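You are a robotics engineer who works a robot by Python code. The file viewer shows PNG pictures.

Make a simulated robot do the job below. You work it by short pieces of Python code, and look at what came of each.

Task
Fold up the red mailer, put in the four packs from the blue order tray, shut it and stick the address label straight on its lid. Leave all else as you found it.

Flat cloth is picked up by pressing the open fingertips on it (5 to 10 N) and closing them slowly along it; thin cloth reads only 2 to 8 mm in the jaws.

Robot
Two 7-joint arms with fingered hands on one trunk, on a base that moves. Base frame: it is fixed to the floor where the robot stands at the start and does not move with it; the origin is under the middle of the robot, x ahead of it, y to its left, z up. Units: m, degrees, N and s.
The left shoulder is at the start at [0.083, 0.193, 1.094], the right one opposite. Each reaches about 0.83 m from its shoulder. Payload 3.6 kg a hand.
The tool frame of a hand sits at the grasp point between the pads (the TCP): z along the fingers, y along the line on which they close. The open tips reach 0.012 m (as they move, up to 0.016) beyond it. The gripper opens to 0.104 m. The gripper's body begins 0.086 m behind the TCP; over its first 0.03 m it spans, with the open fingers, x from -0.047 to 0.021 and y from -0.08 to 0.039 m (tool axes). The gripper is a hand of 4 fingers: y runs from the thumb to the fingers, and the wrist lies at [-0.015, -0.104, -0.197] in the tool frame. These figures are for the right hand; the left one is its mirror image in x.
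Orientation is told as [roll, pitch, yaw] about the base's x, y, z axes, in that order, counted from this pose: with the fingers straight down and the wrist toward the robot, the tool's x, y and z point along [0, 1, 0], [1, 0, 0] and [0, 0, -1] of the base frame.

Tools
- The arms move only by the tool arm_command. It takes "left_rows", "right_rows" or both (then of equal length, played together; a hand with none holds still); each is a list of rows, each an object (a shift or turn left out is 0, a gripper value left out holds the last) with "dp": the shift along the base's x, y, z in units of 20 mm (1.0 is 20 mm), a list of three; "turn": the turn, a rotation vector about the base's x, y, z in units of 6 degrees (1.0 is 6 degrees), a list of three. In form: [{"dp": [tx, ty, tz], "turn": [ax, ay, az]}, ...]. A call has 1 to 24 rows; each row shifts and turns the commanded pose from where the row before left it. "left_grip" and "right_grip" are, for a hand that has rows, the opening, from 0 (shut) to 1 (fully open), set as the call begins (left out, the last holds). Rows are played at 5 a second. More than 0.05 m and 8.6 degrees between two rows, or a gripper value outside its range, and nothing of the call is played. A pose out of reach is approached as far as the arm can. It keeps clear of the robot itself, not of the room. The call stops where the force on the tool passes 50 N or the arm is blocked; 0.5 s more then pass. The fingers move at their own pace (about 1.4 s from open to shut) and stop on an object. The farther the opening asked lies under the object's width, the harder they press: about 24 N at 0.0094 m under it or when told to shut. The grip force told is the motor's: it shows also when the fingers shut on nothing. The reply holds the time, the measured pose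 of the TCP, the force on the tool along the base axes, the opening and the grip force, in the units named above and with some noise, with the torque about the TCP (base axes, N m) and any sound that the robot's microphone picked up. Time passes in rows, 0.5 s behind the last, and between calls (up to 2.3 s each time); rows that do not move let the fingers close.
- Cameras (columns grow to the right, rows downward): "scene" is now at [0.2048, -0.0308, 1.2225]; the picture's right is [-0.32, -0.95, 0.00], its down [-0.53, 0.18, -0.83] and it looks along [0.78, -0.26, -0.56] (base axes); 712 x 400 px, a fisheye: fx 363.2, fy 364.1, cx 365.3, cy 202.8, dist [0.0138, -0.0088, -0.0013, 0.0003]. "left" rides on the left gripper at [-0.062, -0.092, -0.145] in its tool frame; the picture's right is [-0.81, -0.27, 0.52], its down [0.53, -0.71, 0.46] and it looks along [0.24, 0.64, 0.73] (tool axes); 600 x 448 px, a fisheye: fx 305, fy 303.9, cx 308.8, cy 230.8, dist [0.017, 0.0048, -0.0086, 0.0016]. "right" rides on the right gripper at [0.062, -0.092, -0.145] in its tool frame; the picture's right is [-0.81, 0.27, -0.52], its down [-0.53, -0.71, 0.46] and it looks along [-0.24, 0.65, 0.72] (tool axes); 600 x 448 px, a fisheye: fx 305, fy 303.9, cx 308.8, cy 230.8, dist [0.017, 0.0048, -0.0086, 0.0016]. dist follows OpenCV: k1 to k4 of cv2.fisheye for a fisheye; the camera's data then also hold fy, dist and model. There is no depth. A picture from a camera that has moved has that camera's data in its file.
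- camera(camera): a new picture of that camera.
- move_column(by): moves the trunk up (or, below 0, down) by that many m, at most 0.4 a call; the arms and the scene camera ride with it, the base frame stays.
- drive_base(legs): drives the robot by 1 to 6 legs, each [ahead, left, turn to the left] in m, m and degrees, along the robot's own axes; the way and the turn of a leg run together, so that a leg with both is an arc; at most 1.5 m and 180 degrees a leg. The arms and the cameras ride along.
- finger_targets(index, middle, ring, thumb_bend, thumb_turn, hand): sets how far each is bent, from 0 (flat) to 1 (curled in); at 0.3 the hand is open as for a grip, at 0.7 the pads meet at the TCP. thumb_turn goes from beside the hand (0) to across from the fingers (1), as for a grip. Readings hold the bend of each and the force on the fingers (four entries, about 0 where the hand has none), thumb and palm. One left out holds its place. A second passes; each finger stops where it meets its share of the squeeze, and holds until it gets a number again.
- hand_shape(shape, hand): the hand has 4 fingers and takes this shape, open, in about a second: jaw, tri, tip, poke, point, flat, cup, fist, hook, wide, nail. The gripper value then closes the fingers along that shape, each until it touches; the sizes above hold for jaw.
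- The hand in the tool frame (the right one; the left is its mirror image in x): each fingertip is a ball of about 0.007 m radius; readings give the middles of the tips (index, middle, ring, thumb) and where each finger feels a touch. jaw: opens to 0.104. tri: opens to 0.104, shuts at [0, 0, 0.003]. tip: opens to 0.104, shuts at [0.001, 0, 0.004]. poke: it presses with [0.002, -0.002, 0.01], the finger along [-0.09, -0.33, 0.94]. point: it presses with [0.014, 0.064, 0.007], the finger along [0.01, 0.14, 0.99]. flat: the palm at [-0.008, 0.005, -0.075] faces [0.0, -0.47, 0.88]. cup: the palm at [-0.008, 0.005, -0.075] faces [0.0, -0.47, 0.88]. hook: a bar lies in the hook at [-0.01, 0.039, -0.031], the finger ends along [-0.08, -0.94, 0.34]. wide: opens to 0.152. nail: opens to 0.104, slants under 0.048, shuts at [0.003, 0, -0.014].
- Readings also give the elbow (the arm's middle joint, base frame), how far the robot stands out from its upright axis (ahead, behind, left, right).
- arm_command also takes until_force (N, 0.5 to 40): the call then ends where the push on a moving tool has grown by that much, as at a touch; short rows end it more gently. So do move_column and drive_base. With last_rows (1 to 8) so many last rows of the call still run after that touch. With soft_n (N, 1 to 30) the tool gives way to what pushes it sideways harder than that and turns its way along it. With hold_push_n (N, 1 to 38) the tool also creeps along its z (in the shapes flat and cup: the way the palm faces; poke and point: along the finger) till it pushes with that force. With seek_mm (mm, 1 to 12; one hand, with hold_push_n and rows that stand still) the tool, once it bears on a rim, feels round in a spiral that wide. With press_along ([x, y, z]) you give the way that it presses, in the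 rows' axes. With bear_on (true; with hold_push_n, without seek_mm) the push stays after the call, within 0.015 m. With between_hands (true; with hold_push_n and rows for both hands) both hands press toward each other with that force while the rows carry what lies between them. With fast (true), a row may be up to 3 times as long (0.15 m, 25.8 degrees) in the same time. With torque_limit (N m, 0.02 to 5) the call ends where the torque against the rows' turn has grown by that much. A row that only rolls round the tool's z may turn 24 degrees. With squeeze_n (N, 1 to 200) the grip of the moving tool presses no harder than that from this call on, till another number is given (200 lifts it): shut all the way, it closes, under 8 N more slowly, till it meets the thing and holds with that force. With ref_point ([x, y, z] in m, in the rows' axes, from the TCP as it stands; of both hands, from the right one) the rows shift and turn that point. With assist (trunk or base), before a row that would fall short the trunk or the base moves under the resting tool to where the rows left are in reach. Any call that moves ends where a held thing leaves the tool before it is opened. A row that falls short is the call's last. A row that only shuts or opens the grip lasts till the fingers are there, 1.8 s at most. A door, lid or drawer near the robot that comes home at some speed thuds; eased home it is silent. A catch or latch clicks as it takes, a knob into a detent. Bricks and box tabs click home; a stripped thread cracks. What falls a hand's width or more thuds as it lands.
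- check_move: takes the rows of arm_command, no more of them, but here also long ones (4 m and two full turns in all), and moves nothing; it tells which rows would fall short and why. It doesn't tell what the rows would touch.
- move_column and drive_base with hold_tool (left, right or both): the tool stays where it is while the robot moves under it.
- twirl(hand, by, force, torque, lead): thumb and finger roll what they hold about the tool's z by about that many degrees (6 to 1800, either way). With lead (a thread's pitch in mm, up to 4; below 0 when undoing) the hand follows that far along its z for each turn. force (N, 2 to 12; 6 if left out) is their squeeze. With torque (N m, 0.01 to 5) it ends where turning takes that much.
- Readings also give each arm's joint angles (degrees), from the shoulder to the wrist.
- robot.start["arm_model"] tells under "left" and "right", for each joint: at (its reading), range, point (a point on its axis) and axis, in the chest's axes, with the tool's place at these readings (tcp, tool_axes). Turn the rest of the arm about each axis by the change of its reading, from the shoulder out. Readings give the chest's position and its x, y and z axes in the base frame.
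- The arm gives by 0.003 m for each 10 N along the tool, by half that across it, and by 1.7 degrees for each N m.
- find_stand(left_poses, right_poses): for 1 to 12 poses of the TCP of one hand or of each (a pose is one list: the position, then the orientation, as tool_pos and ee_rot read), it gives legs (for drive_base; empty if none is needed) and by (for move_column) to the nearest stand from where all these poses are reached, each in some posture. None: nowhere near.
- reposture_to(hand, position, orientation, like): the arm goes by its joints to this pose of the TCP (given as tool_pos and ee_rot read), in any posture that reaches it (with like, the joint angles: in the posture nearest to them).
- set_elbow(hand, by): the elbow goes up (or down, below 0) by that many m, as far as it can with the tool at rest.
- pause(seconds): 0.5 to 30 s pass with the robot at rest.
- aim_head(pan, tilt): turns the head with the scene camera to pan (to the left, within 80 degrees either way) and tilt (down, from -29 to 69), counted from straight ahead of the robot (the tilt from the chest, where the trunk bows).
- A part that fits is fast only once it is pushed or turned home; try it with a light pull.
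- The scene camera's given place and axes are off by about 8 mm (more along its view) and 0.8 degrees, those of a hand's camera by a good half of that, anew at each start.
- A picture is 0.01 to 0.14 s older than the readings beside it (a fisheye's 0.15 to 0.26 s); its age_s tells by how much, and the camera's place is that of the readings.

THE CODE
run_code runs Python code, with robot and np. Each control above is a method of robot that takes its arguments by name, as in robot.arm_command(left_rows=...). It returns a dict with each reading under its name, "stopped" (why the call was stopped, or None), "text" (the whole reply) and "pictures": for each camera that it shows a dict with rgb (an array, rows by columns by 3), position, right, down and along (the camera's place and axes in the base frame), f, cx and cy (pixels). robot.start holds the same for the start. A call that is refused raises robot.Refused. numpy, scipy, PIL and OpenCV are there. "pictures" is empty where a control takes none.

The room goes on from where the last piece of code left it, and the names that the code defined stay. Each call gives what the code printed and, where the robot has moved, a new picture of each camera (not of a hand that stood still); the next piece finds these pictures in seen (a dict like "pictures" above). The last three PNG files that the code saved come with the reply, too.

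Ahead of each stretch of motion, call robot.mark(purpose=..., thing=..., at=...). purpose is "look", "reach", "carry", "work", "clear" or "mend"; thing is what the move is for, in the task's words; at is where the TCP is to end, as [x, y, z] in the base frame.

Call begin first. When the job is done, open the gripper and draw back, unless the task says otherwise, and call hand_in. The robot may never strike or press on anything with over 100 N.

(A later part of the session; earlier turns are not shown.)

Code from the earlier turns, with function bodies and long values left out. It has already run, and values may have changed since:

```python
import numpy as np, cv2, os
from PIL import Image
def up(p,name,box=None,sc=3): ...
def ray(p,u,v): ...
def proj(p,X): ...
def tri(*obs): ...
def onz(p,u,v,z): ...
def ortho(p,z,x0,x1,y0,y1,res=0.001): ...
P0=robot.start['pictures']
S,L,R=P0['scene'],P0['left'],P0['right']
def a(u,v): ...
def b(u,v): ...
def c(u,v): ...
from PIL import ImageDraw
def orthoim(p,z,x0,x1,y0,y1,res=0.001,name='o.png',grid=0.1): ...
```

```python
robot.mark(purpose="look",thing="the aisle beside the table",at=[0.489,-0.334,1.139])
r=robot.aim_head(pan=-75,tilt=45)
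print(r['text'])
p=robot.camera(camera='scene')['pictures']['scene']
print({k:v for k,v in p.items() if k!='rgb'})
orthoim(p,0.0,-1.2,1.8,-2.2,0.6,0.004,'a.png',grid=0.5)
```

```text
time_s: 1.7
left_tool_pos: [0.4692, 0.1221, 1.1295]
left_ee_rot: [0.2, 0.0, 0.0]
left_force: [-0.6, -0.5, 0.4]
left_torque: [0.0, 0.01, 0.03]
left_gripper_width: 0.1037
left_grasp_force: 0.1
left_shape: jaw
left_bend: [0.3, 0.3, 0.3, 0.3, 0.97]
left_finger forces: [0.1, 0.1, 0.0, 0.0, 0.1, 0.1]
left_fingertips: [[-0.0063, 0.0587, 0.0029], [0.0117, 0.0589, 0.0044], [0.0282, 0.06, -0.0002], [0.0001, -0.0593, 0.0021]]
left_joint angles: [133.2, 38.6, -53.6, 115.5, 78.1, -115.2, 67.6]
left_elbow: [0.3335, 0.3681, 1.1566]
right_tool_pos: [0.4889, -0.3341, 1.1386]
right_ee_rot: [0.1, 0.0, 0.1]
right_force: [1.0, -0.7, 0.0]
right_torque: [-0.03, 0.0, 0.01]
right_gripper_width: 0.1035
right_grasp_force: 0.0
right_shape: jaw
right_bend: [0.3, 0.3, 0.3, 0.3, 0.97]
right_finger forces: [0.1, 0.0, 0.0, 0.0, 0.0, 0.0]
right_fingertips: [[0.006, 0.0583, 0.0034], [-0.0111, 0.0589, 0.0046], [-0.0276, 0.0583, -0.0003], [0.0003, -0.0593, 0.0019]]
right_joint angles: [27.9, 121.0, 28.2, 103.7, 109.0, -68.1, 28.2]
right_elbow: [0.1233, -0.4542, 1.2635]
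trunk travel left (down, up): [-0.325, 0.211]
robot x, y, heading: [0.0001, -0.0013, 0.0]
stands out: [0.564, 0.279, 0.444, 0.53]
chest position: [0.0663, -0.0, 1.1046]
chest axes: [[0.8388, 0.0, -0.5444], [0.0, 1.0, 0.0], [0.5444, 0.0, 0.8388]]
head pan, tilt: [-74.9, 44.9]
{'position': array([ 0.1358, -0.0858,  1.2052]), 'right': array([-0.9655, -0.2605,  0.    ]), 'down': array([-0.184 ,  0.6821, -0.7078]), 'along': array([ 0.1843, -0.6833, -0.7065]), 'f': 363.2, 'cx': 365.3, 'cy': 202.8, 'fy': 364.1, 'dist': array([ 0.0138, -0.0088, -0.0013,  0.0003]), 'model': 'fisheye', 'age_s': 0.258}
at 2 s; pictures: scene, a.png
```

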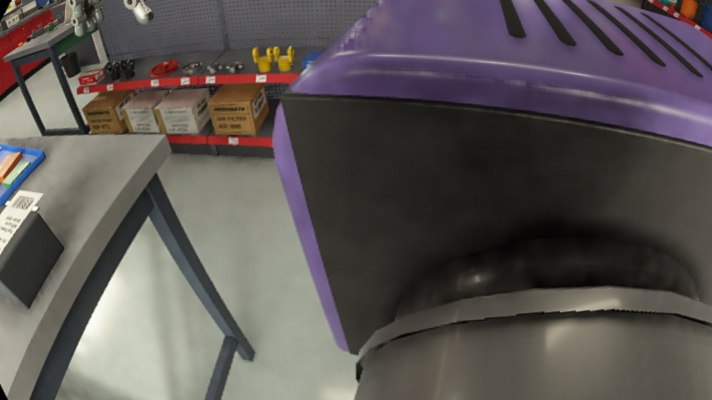

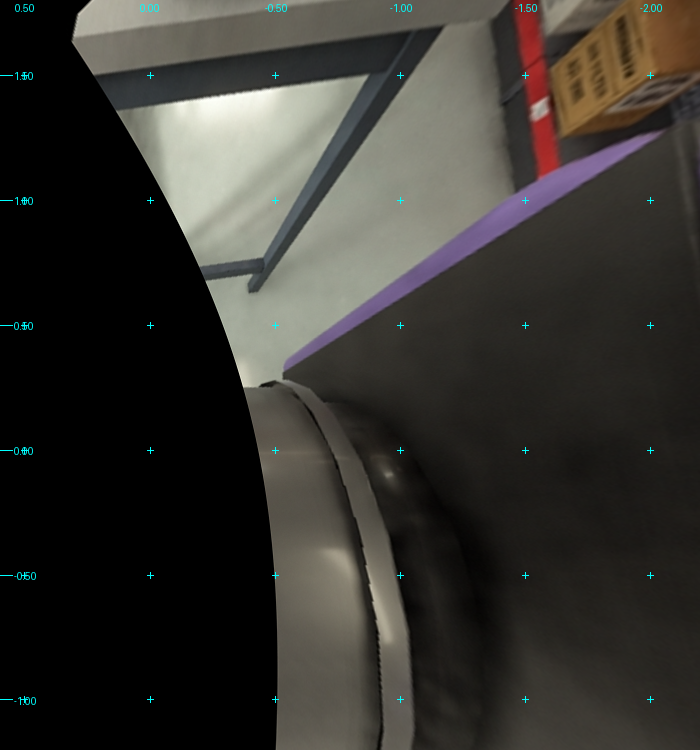

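```python
def leg_to(p0,p1):
    th0=np.radians(p0[2]);dth=np.radians(p1[2]-p0[2])
    c_,s_=np.cos(th0),np.sin(th0);d=np.array(p1[:2])-np.array(p0[:2])
    d=np.array([c_*d[0]+s_*d[1],-s_*d[0]+c_*d[1]])
    if abs(dth)<1e-6: return [float(d[0]),float(d[1]),0.0]
    V=np.array([[np.sin(dth),-(1-np.cos(dth))],[1-np.cos(dth),np.sin(dth)]])/dth
    v=np.linalg.solve(V,d);return [float(v[0]),float(v[1]),float(np.degrees(dth))]
A_=np.array([np.cos(np.radians(98.3)),np.sin(np.radians(98.3))]);L_=np.array([-A_[1],A_[0]])
O_=np.array([1.03,-0.378])
st=O_-0.24*A_+0.04*L_
print(st)
l1=leg_to([0,0,0],[0.36,-0.80,25]);l2=leg_to([0.36,-0.80,25],[st[0],st[1],98.3]);print(l1,l2)
robot.mark(purpose="reach",thing="red mailer",at=[1.28,-0.08,1.139])
robot.aim_head(pan=-12,tilt=32)
r=robot.drive_base(legs=[l1,l2]);print(r['text'])
```

```text
[ 1.0251 -0.6213]
[0.17973729224031013, -0.8658069662058409, 25.0] [0.506985554630806, -0.5362518917672198, 73.3]
time_s: 16.4
left_tool_pos: [0.8409, -0.1689, 1.1297]
left_ee_rot: [0.0, 0.1, 98.0]
left_force: [0.0, -0.1, -0.2]
left_torque: [-0.01, -0.02, 0.01]
left_gripper_width: 0.1037
left_grasp_force: 0.0
left_shape: jaw
left_bend: [0.3, 0.3, 0.3, 0.3, 0.97]
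left_finger forces: [0.0, 0.0, 0.0, 0.0, 0.1, 0.1]
left_fingertips: [[-0.0063, 0.0587, 0.0029], [0.0117, 0.0589, 0.0044], [0.0282, 0.06, -0.0002], [0.0001, -0.0593, 0.0021]]
left_joint angles: [133.2, 38.7, -53.6, 115.5, 78.1, -115.2, 67.6]
left_elbow: [0.6168, -0.3396, 1.1558]
right_tool_pos: [1.2904, -0.0879, 1.1389]
right_ee_rot: [0.0, 0.1, 98.0]
right_force: [0.1, 0.4, -1.3]
right_torque: [0.01, -0.02, 0.02]
right_gripper_width: 0.1035
right_grasp_force: 0.1
right_shape: jaw
right_bend: [0.3, 0.3, 0.3, 0.3, 0.97]
right_finger forces: [0.0, 0.0, 0.0, 0.0, 0.1, 0.0]
right_fingertips: [[0.006, 0.0583, 0.0034], [-0.0111, 0.0589, 0.0046], [-0.0276, 0.0583, -0.0003], [0.0003, -0.0593, 0.0019]]
right_joint angles: [27.9, 121.0, 28.2, 103.7, 109.0, -68.1, 28.3]
right_elbow: [1.46, -0.4337, 1.2639]
trunk travel left (down, up): [-0.325, 0.211]
robot x, y, heading: [1.0277, -0.6193, 97.9]
stands out: [0.565, 0.279, 0.444, 0.53]
chest position: [1.0184, -0.5534, 1.1053]
chest axes: [[-0.1159, 0.8307, -0.5446], [-0.9904, -0.1382, 0.0001], [-0.0752, 0.5393, 0.8387]]
head pan, tilt: [-12.0, 32.1]
cut short: leg 2
at 16 s; pictures: scene, right, left
```

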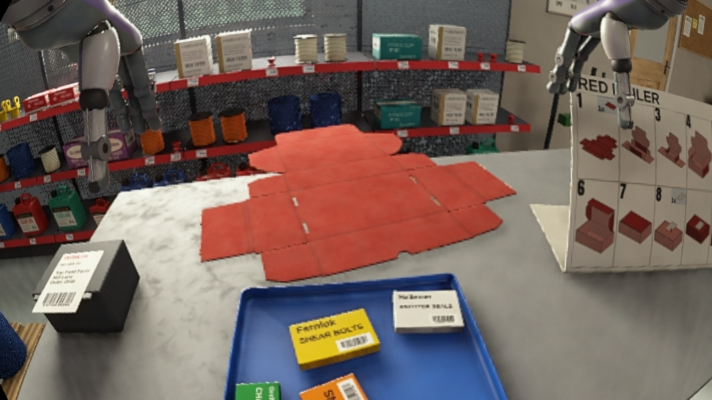

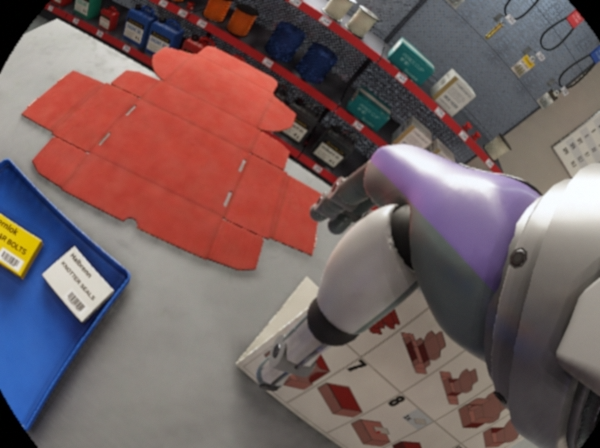

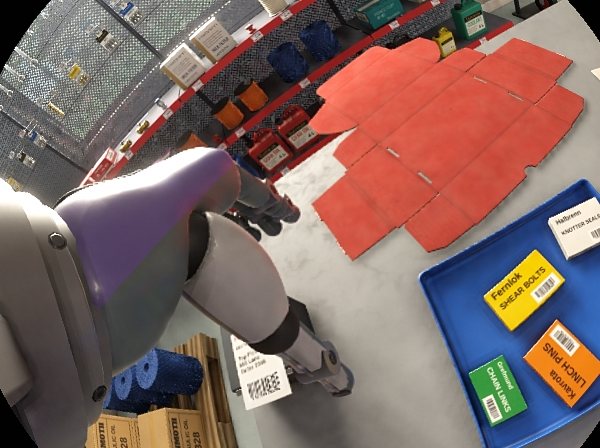

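```python
P1={k:dict(v) for k,v in seen.items()}
robot.mark(purpose="look",thing="folding card",at=[1.29,-0.088,1.139])
r=robot.aim_head(pan=-45,tilt=22)
ims=[robot.camera(camera='scene')['pictures']['scene'] for i in range(4)]
pc=dict(ims[-1]);pc['rgb']=np.mean([i['rgb'].astype(float) for i in ims],0).astype(np.uint8)
up(pc,'a.png',(280,80,620,360),4)
```

```text
at 18 s; pictures: scene, a.png
```

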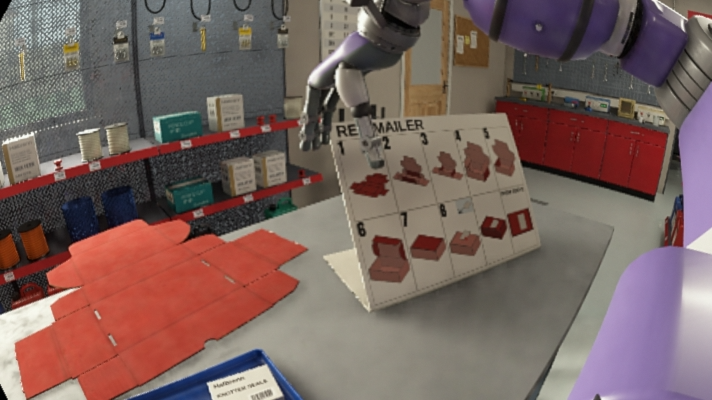

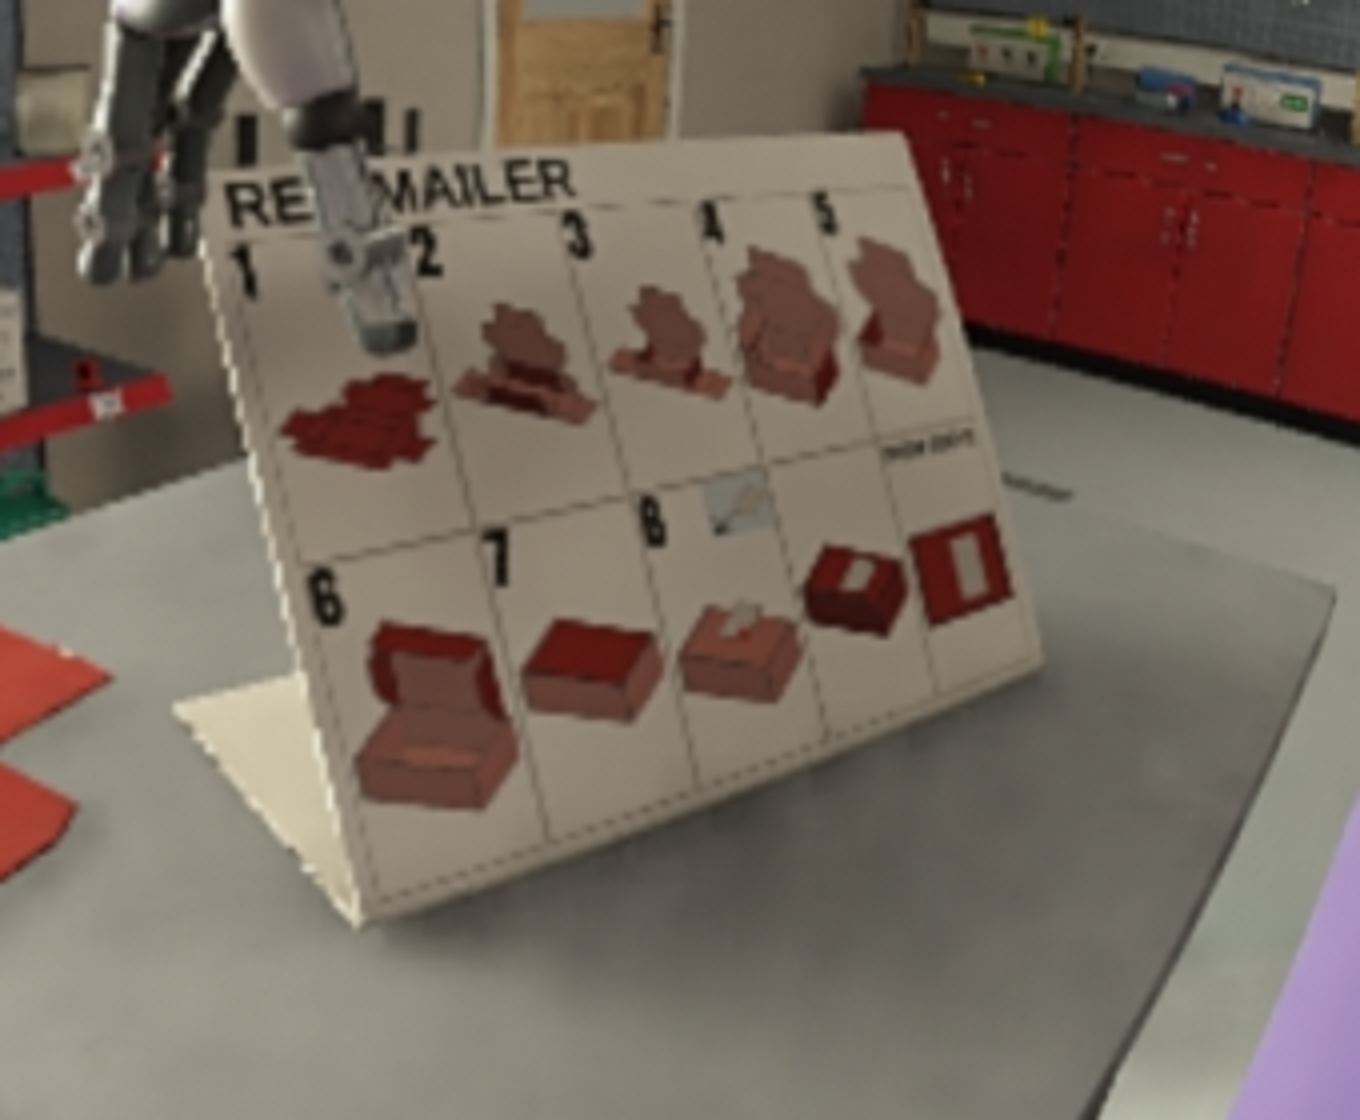

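```python
def q(u,v):return (pc,280+(u+.5)/4-.5,80+(v+.5)/4-.5)
c0=onz(*q(358,922),0.893);c1=onz(*q(1042,664),0.893);c2=onz(*q(176,710),0.893)
print(c0,c1,c2)
ex=(c1-c0)/np.linalg.norm(c1-c0)
def onplane(p,u,v,P,n):
    o,d=ray(p,u,v);return o+d*((P-o)@n)/(d@n)
t1=onplane(*q(903,131),c1,ex);print(t1)
t0=onplane(*q(190,172),c0,ex);print(t0)
print(tri((P1['scene'],571,68),q(190,172)), tri((P1['right'],238,363),q(358,922),(P1['scene'],565,271)))
ey=(t1-c1);H=np.linalg.norm(ey);ey/=H;W=np.linalg.norm(c1-c0)
def rect(p,o,ex,ey,W,H,res):
    U,V=np.meshgrid(np.arange(-0.02,W+0.02,res),np.arange(H+0.02,-0.02,-res))
    uv=proj(p,o+U[...,None]*ex+V[...,None]*ey).astype(np.float32)
    return cv2.remap(p['rgb'],uv[...,0],uv[...,1],cv2.INTER_CUBIC)
Image.fromarray(rect(pc,c0,ex,ey,W,H,0.0003)).save('a.png')
Image.fromarray(rect(P1['right'],c0,ex,ey,W,H,0.0003)).save('b.png')
up(P1['scene'],'c.png',(560,60,712,280),6)
```

```text
[ 1.3405 -0.0809  0.893 ] [ 1.7478 -0.1501  0.893 ] [1.3682 0.0967 0.893 ]
[ 1.7724 -0.0053  1.1502]
[1.3642 0.0587 1.1516]
(array([1.4011, 0.1214, 1.1414]), [0.0018, 0.0018]) (array([ 1.3341, -0.0861,  0.8959]), [0.0008, 0.0034, 0.0034])
at 18 s; pictures: a.png, b.png, c.png
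```

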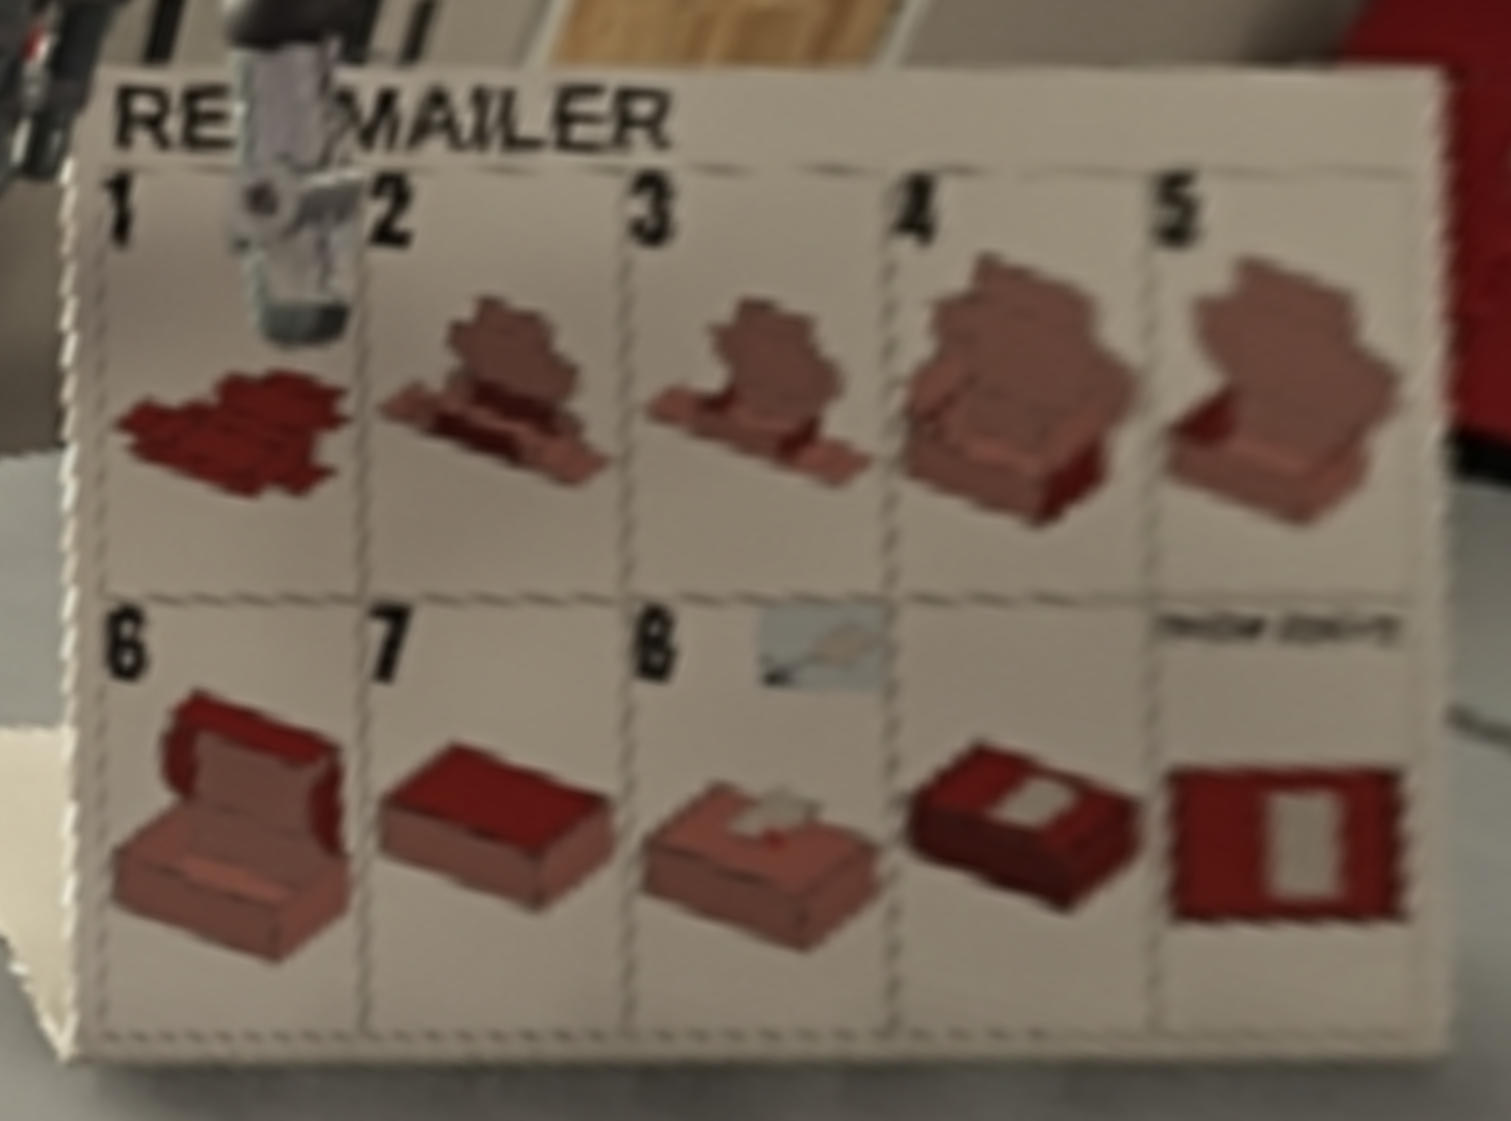

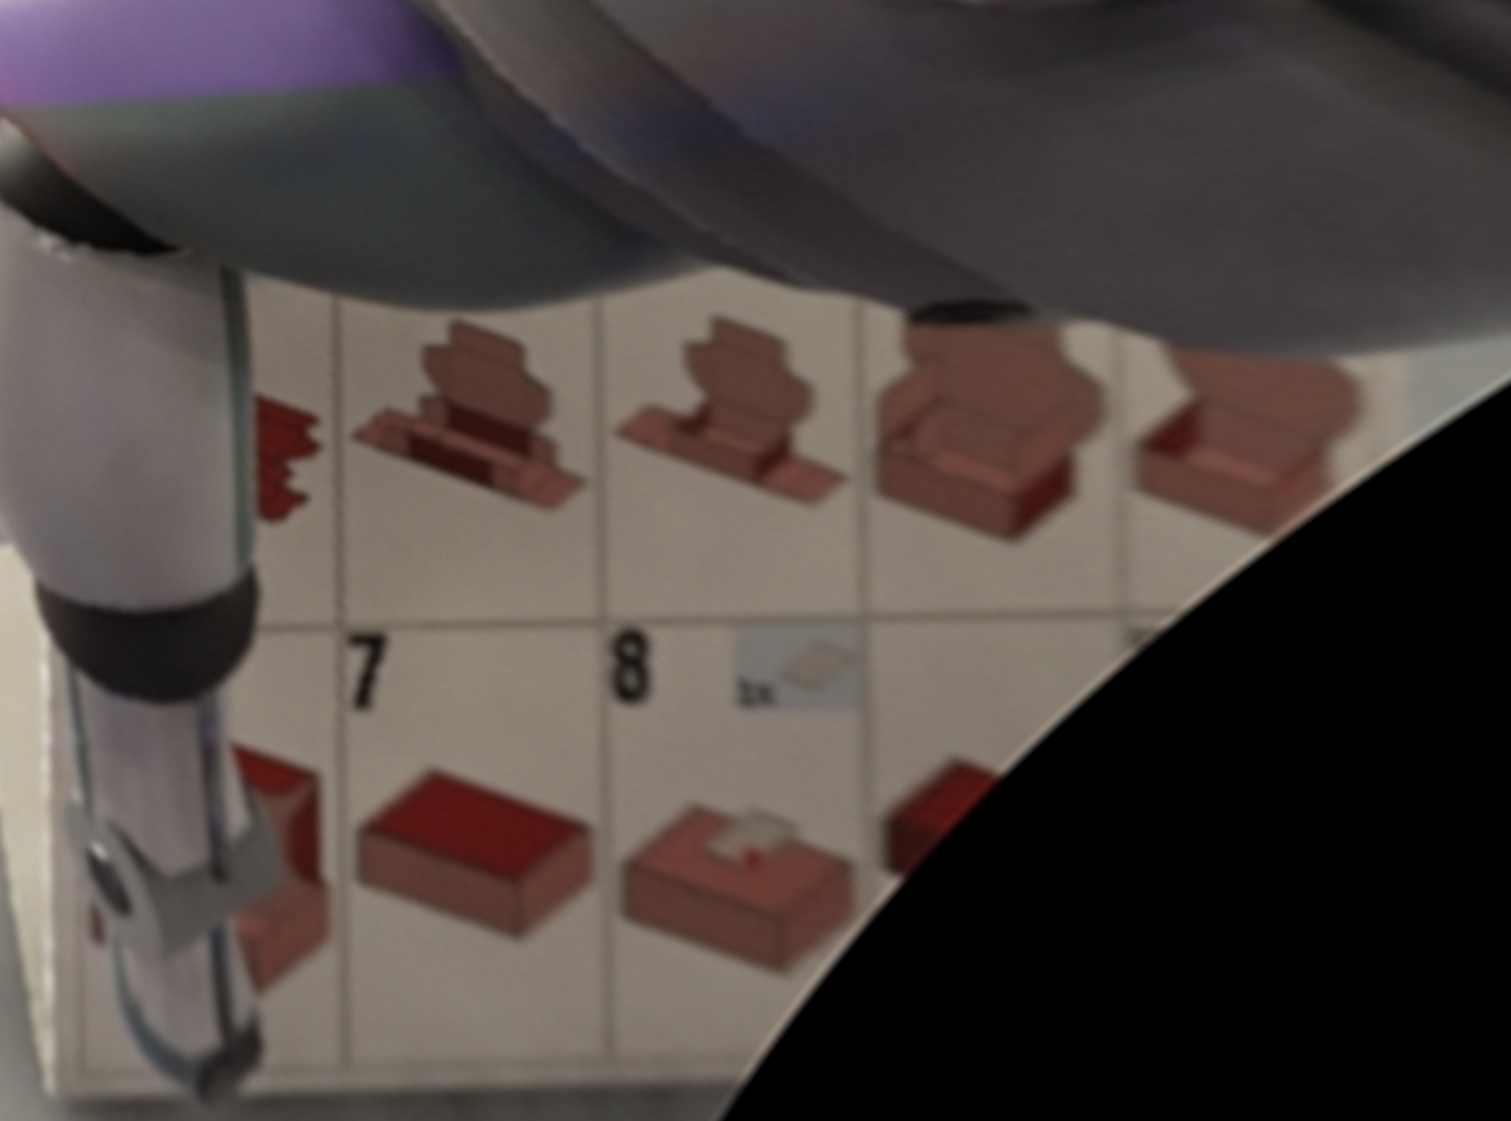

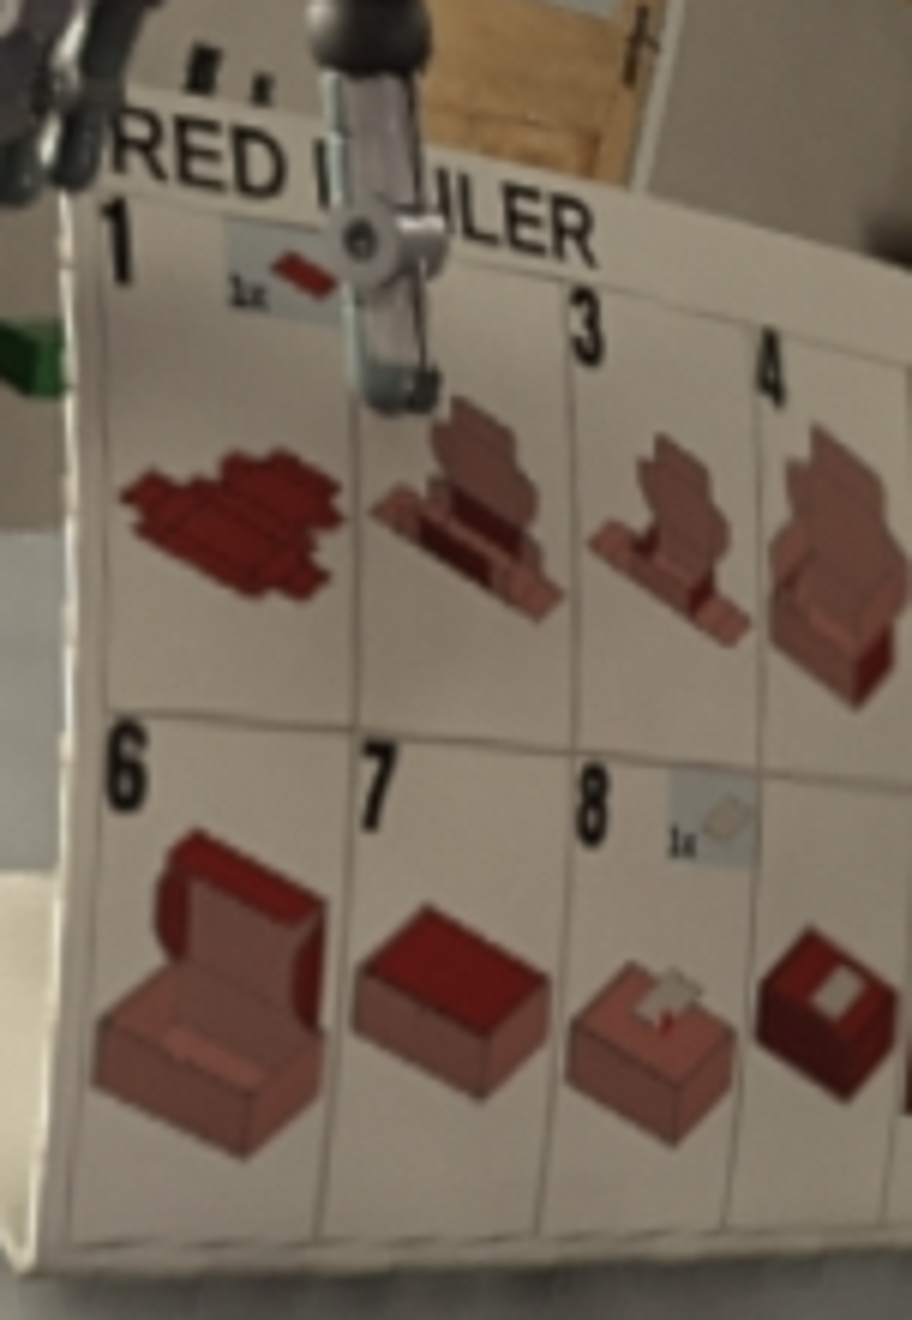

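```python
robot.mark(purpose="look",thing="red mailer",at=[1.29,-0.088,1.139])
r=robot.aim_head(pan=-8,tilt=30)
def snap(cam,n=4):
    ims=[robot.camera(camera=cam)['pictures'][cam] for i in range(n)]
    p=dict(ims[-1]);p['rgb']=np.mean([i['rgb'].astype(float) for i in ims],0).round().astype(np.uint8);return p
P2={k:snap(k,6) for k in('scene','left','right')}
up(P2['scene'],'a.png',(200,120,560,310),5)
up(P2['left'],'b.png',(300,20,600,270),5)
up(P2['right'],'c.png',(10,30,340,280),5)
```

```text
at 19 s; pictures: scene, a.png, b.png, c.png
```

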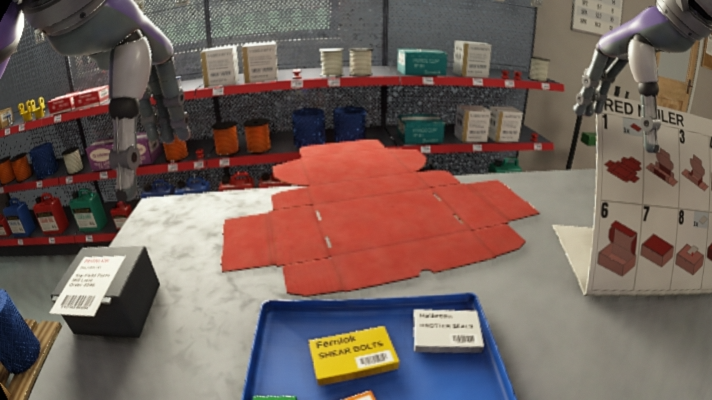

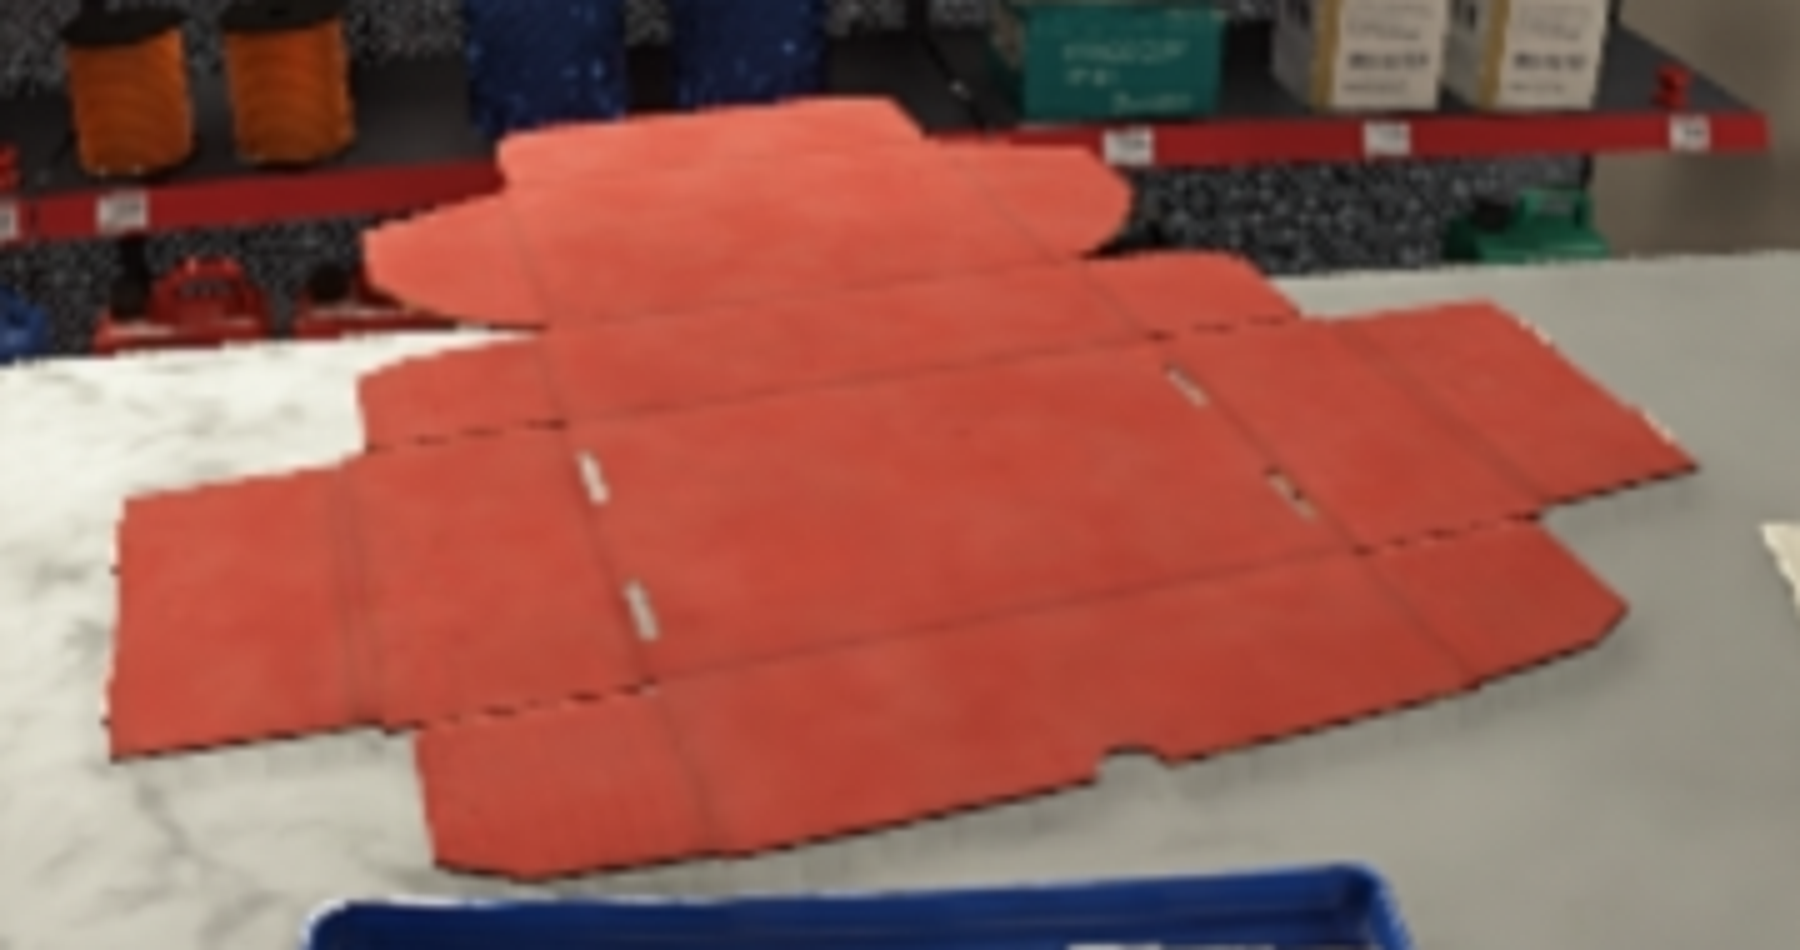

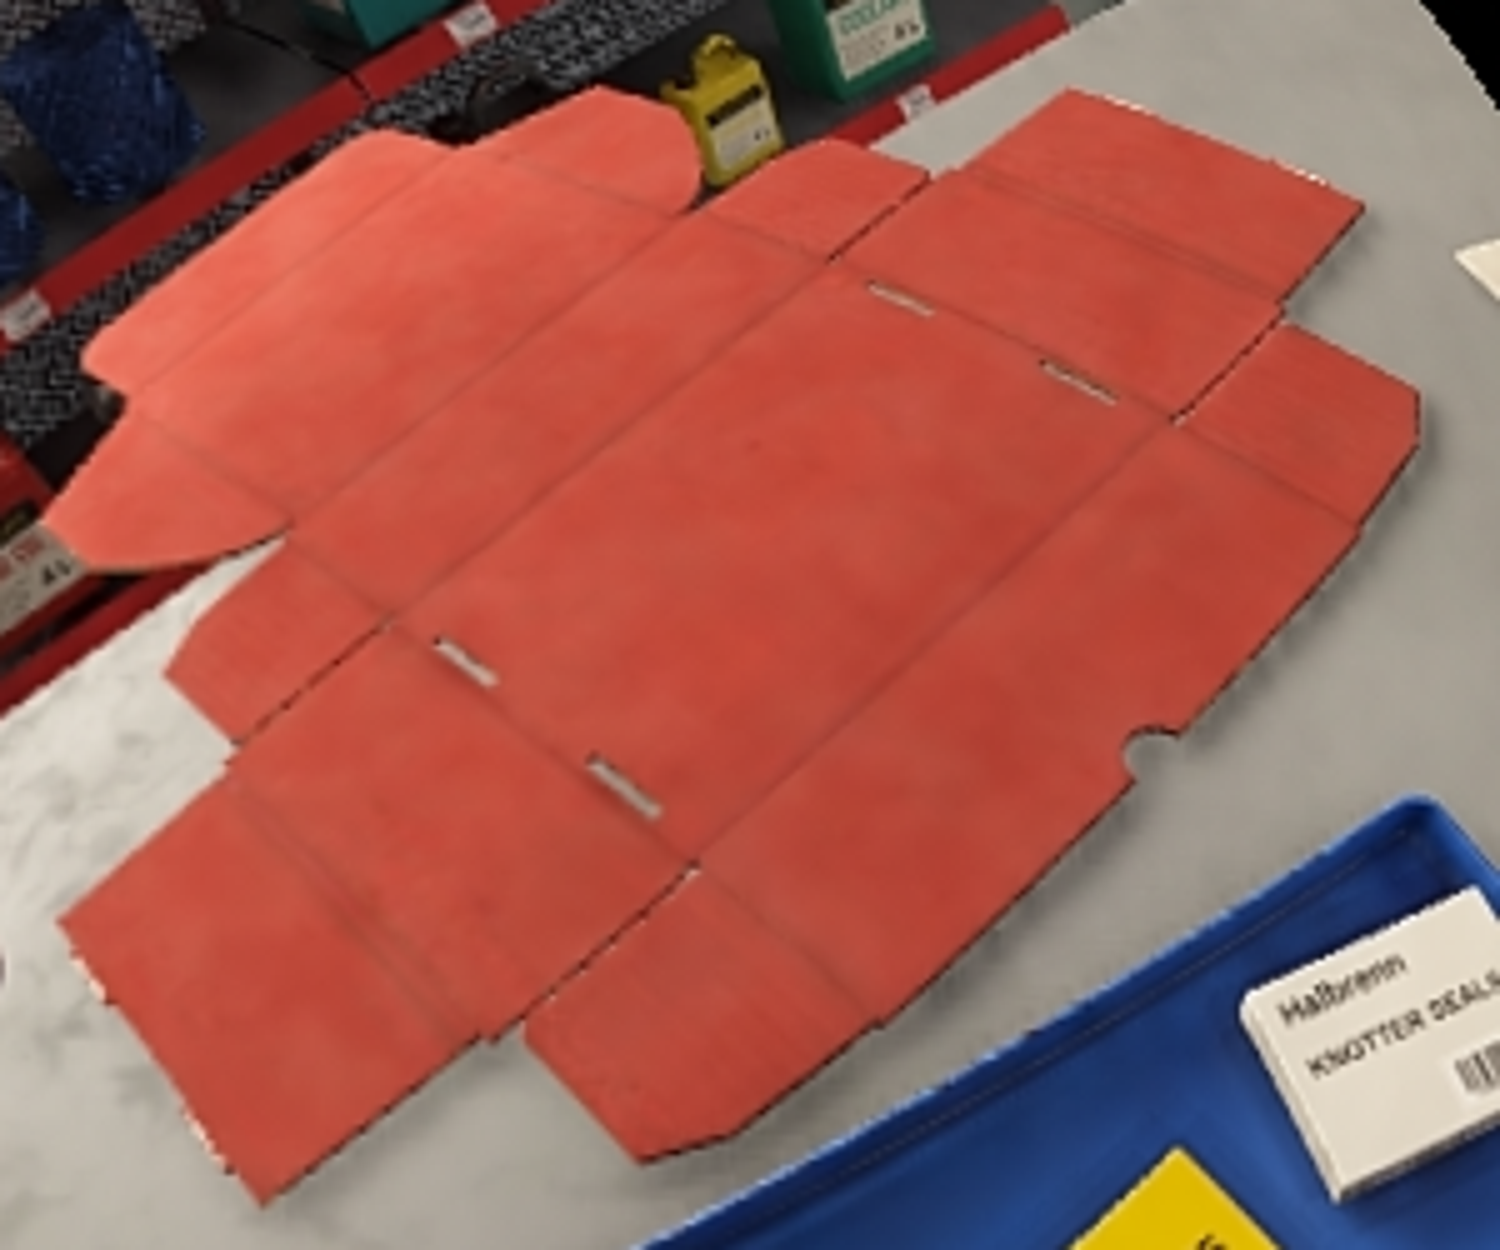

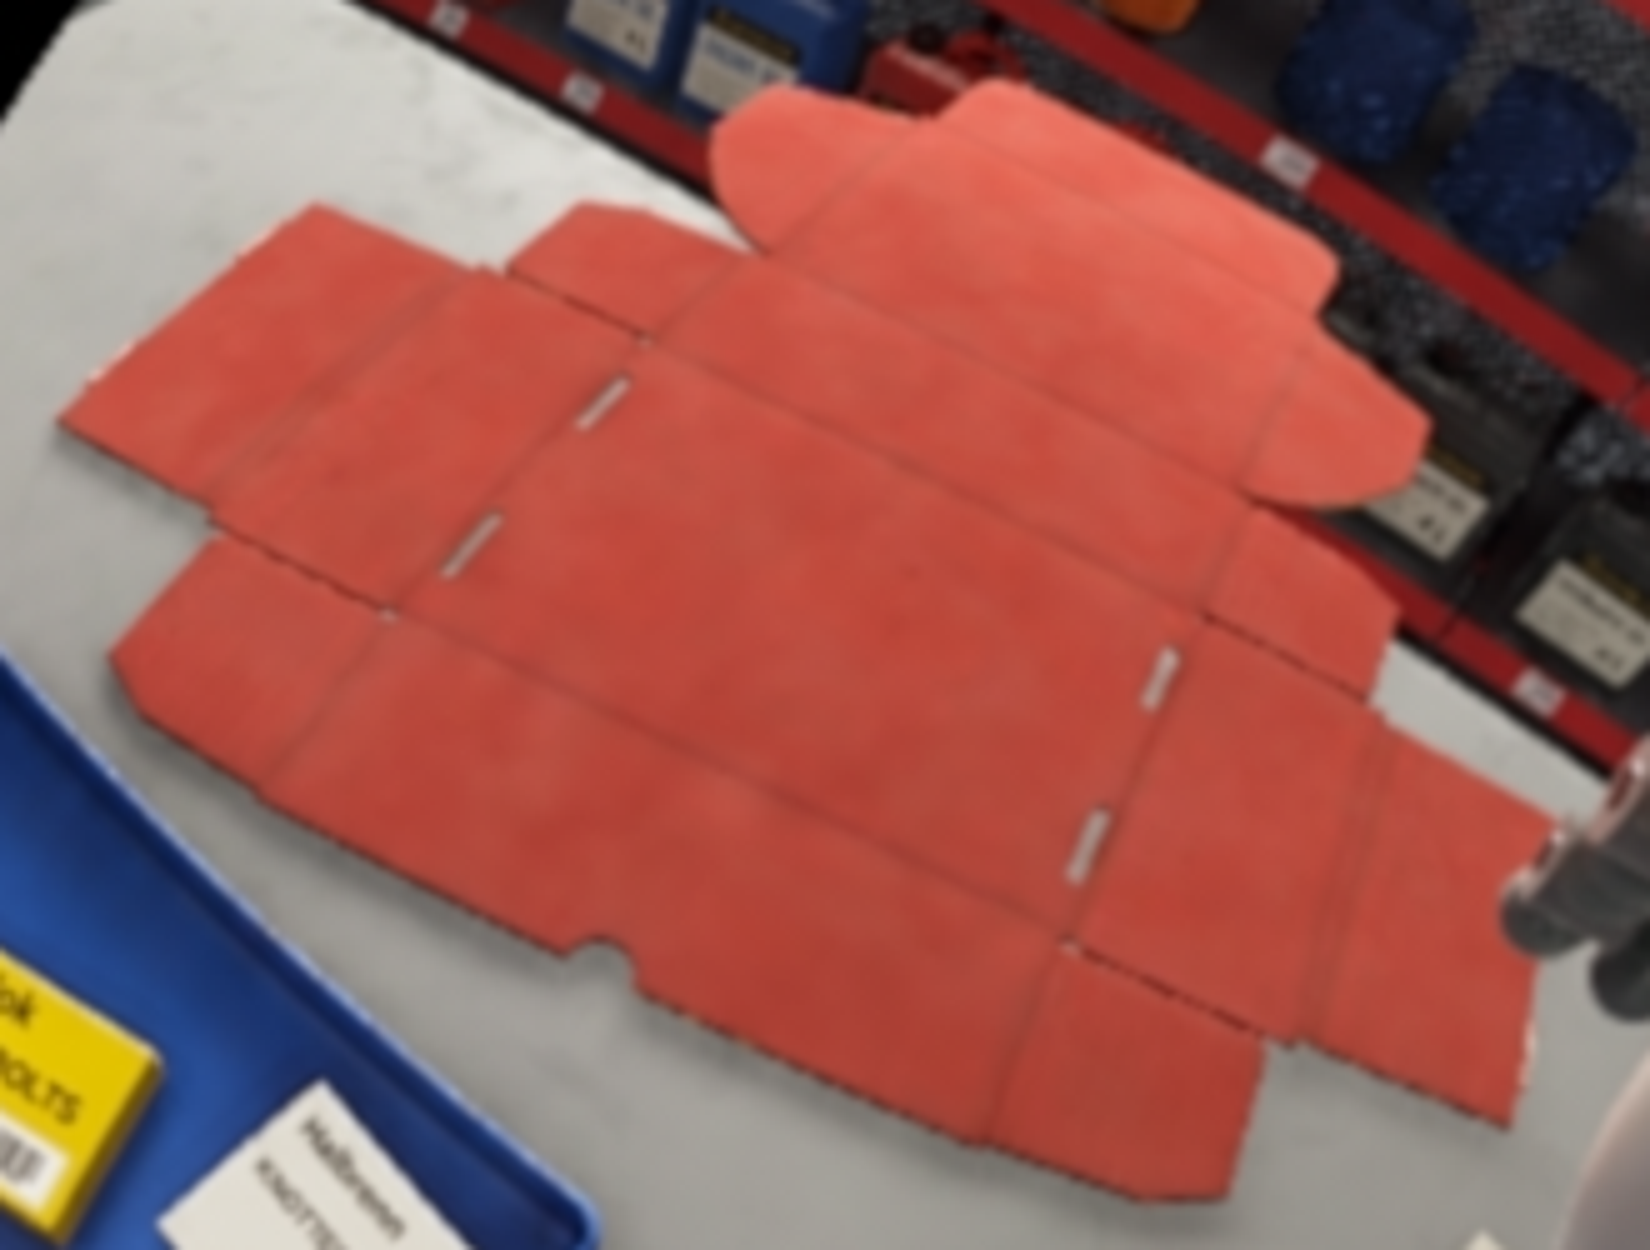

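```python
from scipy.optimize import least_squares
from scipy.spatial.transform import Rotation as Rot
def mk(p,x0,y0,sc):
    return lambda u,v:(p,x0+(u+.5)/sc-.5,y0+(v+.5)/sc-.5)
for k in P2:P2[k]['cam']=k
for k in P0:P0[k]['cam']=k
a2=mk(P2['scene'],200,120,5);b2=mk(P2['left'],300,20,5);c2=mk(P2['right'],10,30,5)
D={
'FL':((652,685),(697,866),(388,614)),'FR':((1358,551),(1174,421),(1068,945)),'BL':((566,424),(390,624),(646,340)),'BR':((1155,337),(829,262),(1207,615)),
'LiF':((111,760),(263,1205),(58,420)),'LiB':((125,499),(57,921),(316,202)),'RiF':((1698,466),(1365,205),(1510,1128)),'RiB':((1492,301),(1069,88),None),
'LoF':((387,730),(495,1042),(208,521)),'LoB':((343,459),(226,765),(480,266)),'RoF':((1535,515),(1284,315),(1292,1045)),'RoB':(None,(945,172),(1385,715)),
'eFL1':((436,863),(643,1163),(108,657)),'eFL2':((520,880),(730,1135),(140,712)),'eFR1':((1629,606),(1419,393),(1227,1195)),'eFR2':((1597,643),(1418,445),(1145,1202)),
'FwL':((720,855),(880,1026),(262,798)),'FwR':((1475,686),(1360,528),(975,1143)),'nL':((1095,780),(1135,783),(562,955)),'nR':((1172,765),(1183,731),(640,990)),
'eBL':((357,381),(164,675),(583,202)),'eBR':((1245,257),(830,140),(1398,607)),'BwL':((545,328),(290,527),(765,252)),'BwR':((1083,258),(690,210),(1245,495)),
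'lidL':((505,190),(127,402),(925,120)),'lidR':((925,140),(455,148),(1320,320)),'dL':((364,235),(42,523),(778,85)),'dR':((1085,152),(598,85),(1428,420)),
'tL':((505,137),(85,355),(985,80)),'tR':((890,98),(375,130),(1335,258))}
OBS={k:[f(*x) for f,x in zip((a2,b2,c2),v) if x] for k,v in D.items()}
OBS['LiB']+=[a(625,827),b(540,775),c(252,330)];OBS['LiF']+=[a(925,722),b(763,548),c(518,420)];OBS['RiF']+=[a(682,425),b(260,342),c(808,50)];OBS['RiB']+=[a(504,472),b(135,467)]
OBS['FL']+=[a(832,594),b(566,445),c(643,266)];OBS['BL']+=[a(555,683),b(357,652),c(393,175)]
CAL={k:np.zeros(6) for k in('scene','left','right')}
def corr(p,cal=None):
    x=(cal or CAL)[p['cam']];M=np.stack([p['right'],p['down'],p['along']],1)
    u_,_,vt=np.linalg.svd(M);M=u_@vt
    M2=M@Rot.from_rotvec(x[3:]).as_matrix();q_=dict(p);q_['position']=np.array(p['position'])+M@x[:3]
    q_['right'],q_['down'],q_['along']=M2.T;return q_
names=list(OBS);X0=np.array([tri(*OBS[n])[0] for n in names])
sig={'scene':[.005,.005,.008,.01,.01,.01],'left':[.003]*3+[.006]*3,'right':[.003]*3+[.006]*3}
def res(x):
    cal={k:x[6*i:6*i+6] for i,k in enumerate(sig)};X=x[18:].reshape(-1,3);r=[];cache={}
    for n,Xi in zip(names,X):
        for p,u,v in OBS[n]:
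            if id(p) not in cache:cache[id(p)]=corr(p,cal)
            r+=list((proj(cache[id(p)],Xi)-[u,v])/0.5)
    for k in sig:r+=list(cal[k]/sig[k])
    z=[X[names.index(n)][2] for n in('FL','FR','BL','BR')];r+=list((np.array(z)-np.mean(z))/0.0003)
    return np.array(r)
sol=least_squares(res,np.r_[np.zeros(18),X0.ravel()],loss='soft_l1')
for i,k in enumerate(sig):CAL[k]=sol.x[6*i:6*i+6];print(k,CAL[k])
X=dict(zip(names,sol.x[18:].reshape(-1,3)));print('rms',np.sqrt(np.mean(sol.fun**2)))
C=(X['FL']+X['FR']+X['BL']+X['BR'])/4;U=(X['FR']+X['BR']-X['FL']-X['BL']);U[2]=0;U/=np.linalg.norm(U);V=np.array([-U[1],U[0],0])
print(C,np.degrees(np.arctan2(V[1],V[0])))
for n in names:d=X[n]-C;print(n,np.round([d@U*1e3,d@V*1e3,d[2]*1e3],1))
```

```text
scene [ 0.0058  0.0064 -0.0088  0.0049 -0.0048 -0.0045]
left [ 0.0001  0.0001  0.0025 -0.0081  0.0038  0.0036]
right [ 0.0021  0.0008 -0.0041  0.0016  0.0061  0.0029]
rms 0.7389131153216092
[1.0565 0.1329 0.8868] 107.24526045461936
FL [-124.4  -82.9    0. ]
FR [123.7 -83.7  -0. ]
BL [-124.    82.9    0. ]
BR [124.8  83.7  -0. ]
LiF [-290.9  -74.4   -0.9]
LiB [-290.5   75.8    0.1]
RiF [289.7 -77.5   0.5]
RiB [291.3  72.    1.3]
LoF [-205.9  -82.8   -0.2]
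LoB [-206.4   82.1   -0.6]
RoF [205.4 -82.   -2.7]
RoB [207.1  84.5  -3.3]
eFL1 [-198.6 -144.6    0.3]
eFL2 [-176.1 -154.9   -1.4]
eFR1 [ 196.6 -146.4    1.8]
eFR2 [ 173.  -158.3    0.3]
FwL [-122.5 -160.    -2.4]
FwR [ 119.4 -163.     1.5]
nL [ -13.1 -163.     0.1]
nR [  12.2 -162.2   -1.1]
eBL [-197.7  144.8   -1. ]
eBR [197.8 141.7   2.3]
BwL [-116.4  164.9    0.1]
BwR [118.7 156.6   5.2]
lidL [-111.9  317.9    2.1]
lidR [113.9 326.8  -1.5]
dL [-184.   292.2   -1.4]
dR [184.  284.9   2.8]
tL [-104.3  369.8    9.9]
tR [106.2 382.1   4.2]
at 19 s; pictures: none, as the robot has not moved
```

```python
AM=robot.start['arm_model']
R0=np.array([[0,1,0],[1,0,0],[0,0,-1.]]).T
def rpy2R(rpy):return Rot.from_euler('xyz',rpy,degrees=True).as_matrix()@R0
def R2rpy(Rm):return Rot.from_matrix(Rm@R0.T).as_euler('xyz',degrees=True)
def rv(ax,deg):
    ax=np.asarray(ax,float);return Rot.from_rotvec(ax/np.linalg.norm(ax)*np.radians(deg)).as_matrix()
def _rot(a,t):
    K=np.array([[0,-a[2],a[1]],[a[2],0,-a[0]],[-a[1],a[0],0]]);return np.eye(3)+np.sin(t)*K+(1-np.cos(t))*K@K
def fk(h,q,chest):
    m=AM[h];Rm=np.eye(3);t=np.zeros(3);pts=[];axs=[]
    for i in range(7):
        a_=np.array(m['axis'][i]);a_=a_/np.linalg.norm(a_);p_=np.array(m['point'][i])
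        pts.append(Rm@p_+t);axs.append(Rm@a_);Ri=_rot(a_,np.radians(q[i]-m['at'][i]))
        t=Rm@(p_-Ri@p_)+t;Rm=Rm@Ri
    cp,cR=chest
    return cp+cR@(Rm@m['tcp']+t),cR@Rm@np.array(m['tool_axes']).T,cp+np.array(pts)@cR.T,np.array(axs)@cR.T
def chest_of(r):return np.array(r['chest position']),np.array(r['chest axes']).T
ST=r
for h in('left','right'):
    p_,Rm,pts,_=fk(h,r[h+'_joint angles'],chest_of(r));print(p_,r[h+'_tool_pos'],R2rpy(Rm),r[h+'_ee_rot'],pts[[1,3,5]])
ZT=0.885
cs,cl,cr=[corr(P2[k]) for k in('scene','left','right')]
orthoim(cs,0.886,0.45,1.5,-0.45,0.55,0.001,'a.png')
orthoim(cl,0.886,0.45,1.5,-0.45,0.55,0.001,'b.png')
orthoim(corr(P0['left']),0.886,0.45,1.5,-0.45,0.55,0.001,'c.png')
```

```text
[ 0.8422 -0.171   1.1299] [0.8409, -0.169, 1.1298] [-0.0203  0.0438 97.9708] [0.0, 0.0, 98.0] [[ 0.8253 -0.5636  1.0944]
 [ 0.616  -0.3391  1.1572]
 [ 0.8418 -0.2764  1.3272]]
[ 1.2908 -0.089   1.1396] [1.2904, -0.088, 1.1391] [-0.0512 -0.0525 97.9982] [0.0, 0.1, 98.1] [[ 1.2068 -0.5104  1.0944]
 [ 1.4591 -0.4339  1.2639]
 [ 1.3201 -0.1906  1.3368]]
at 19 s; pictures: a.png, b.png, c.png
```

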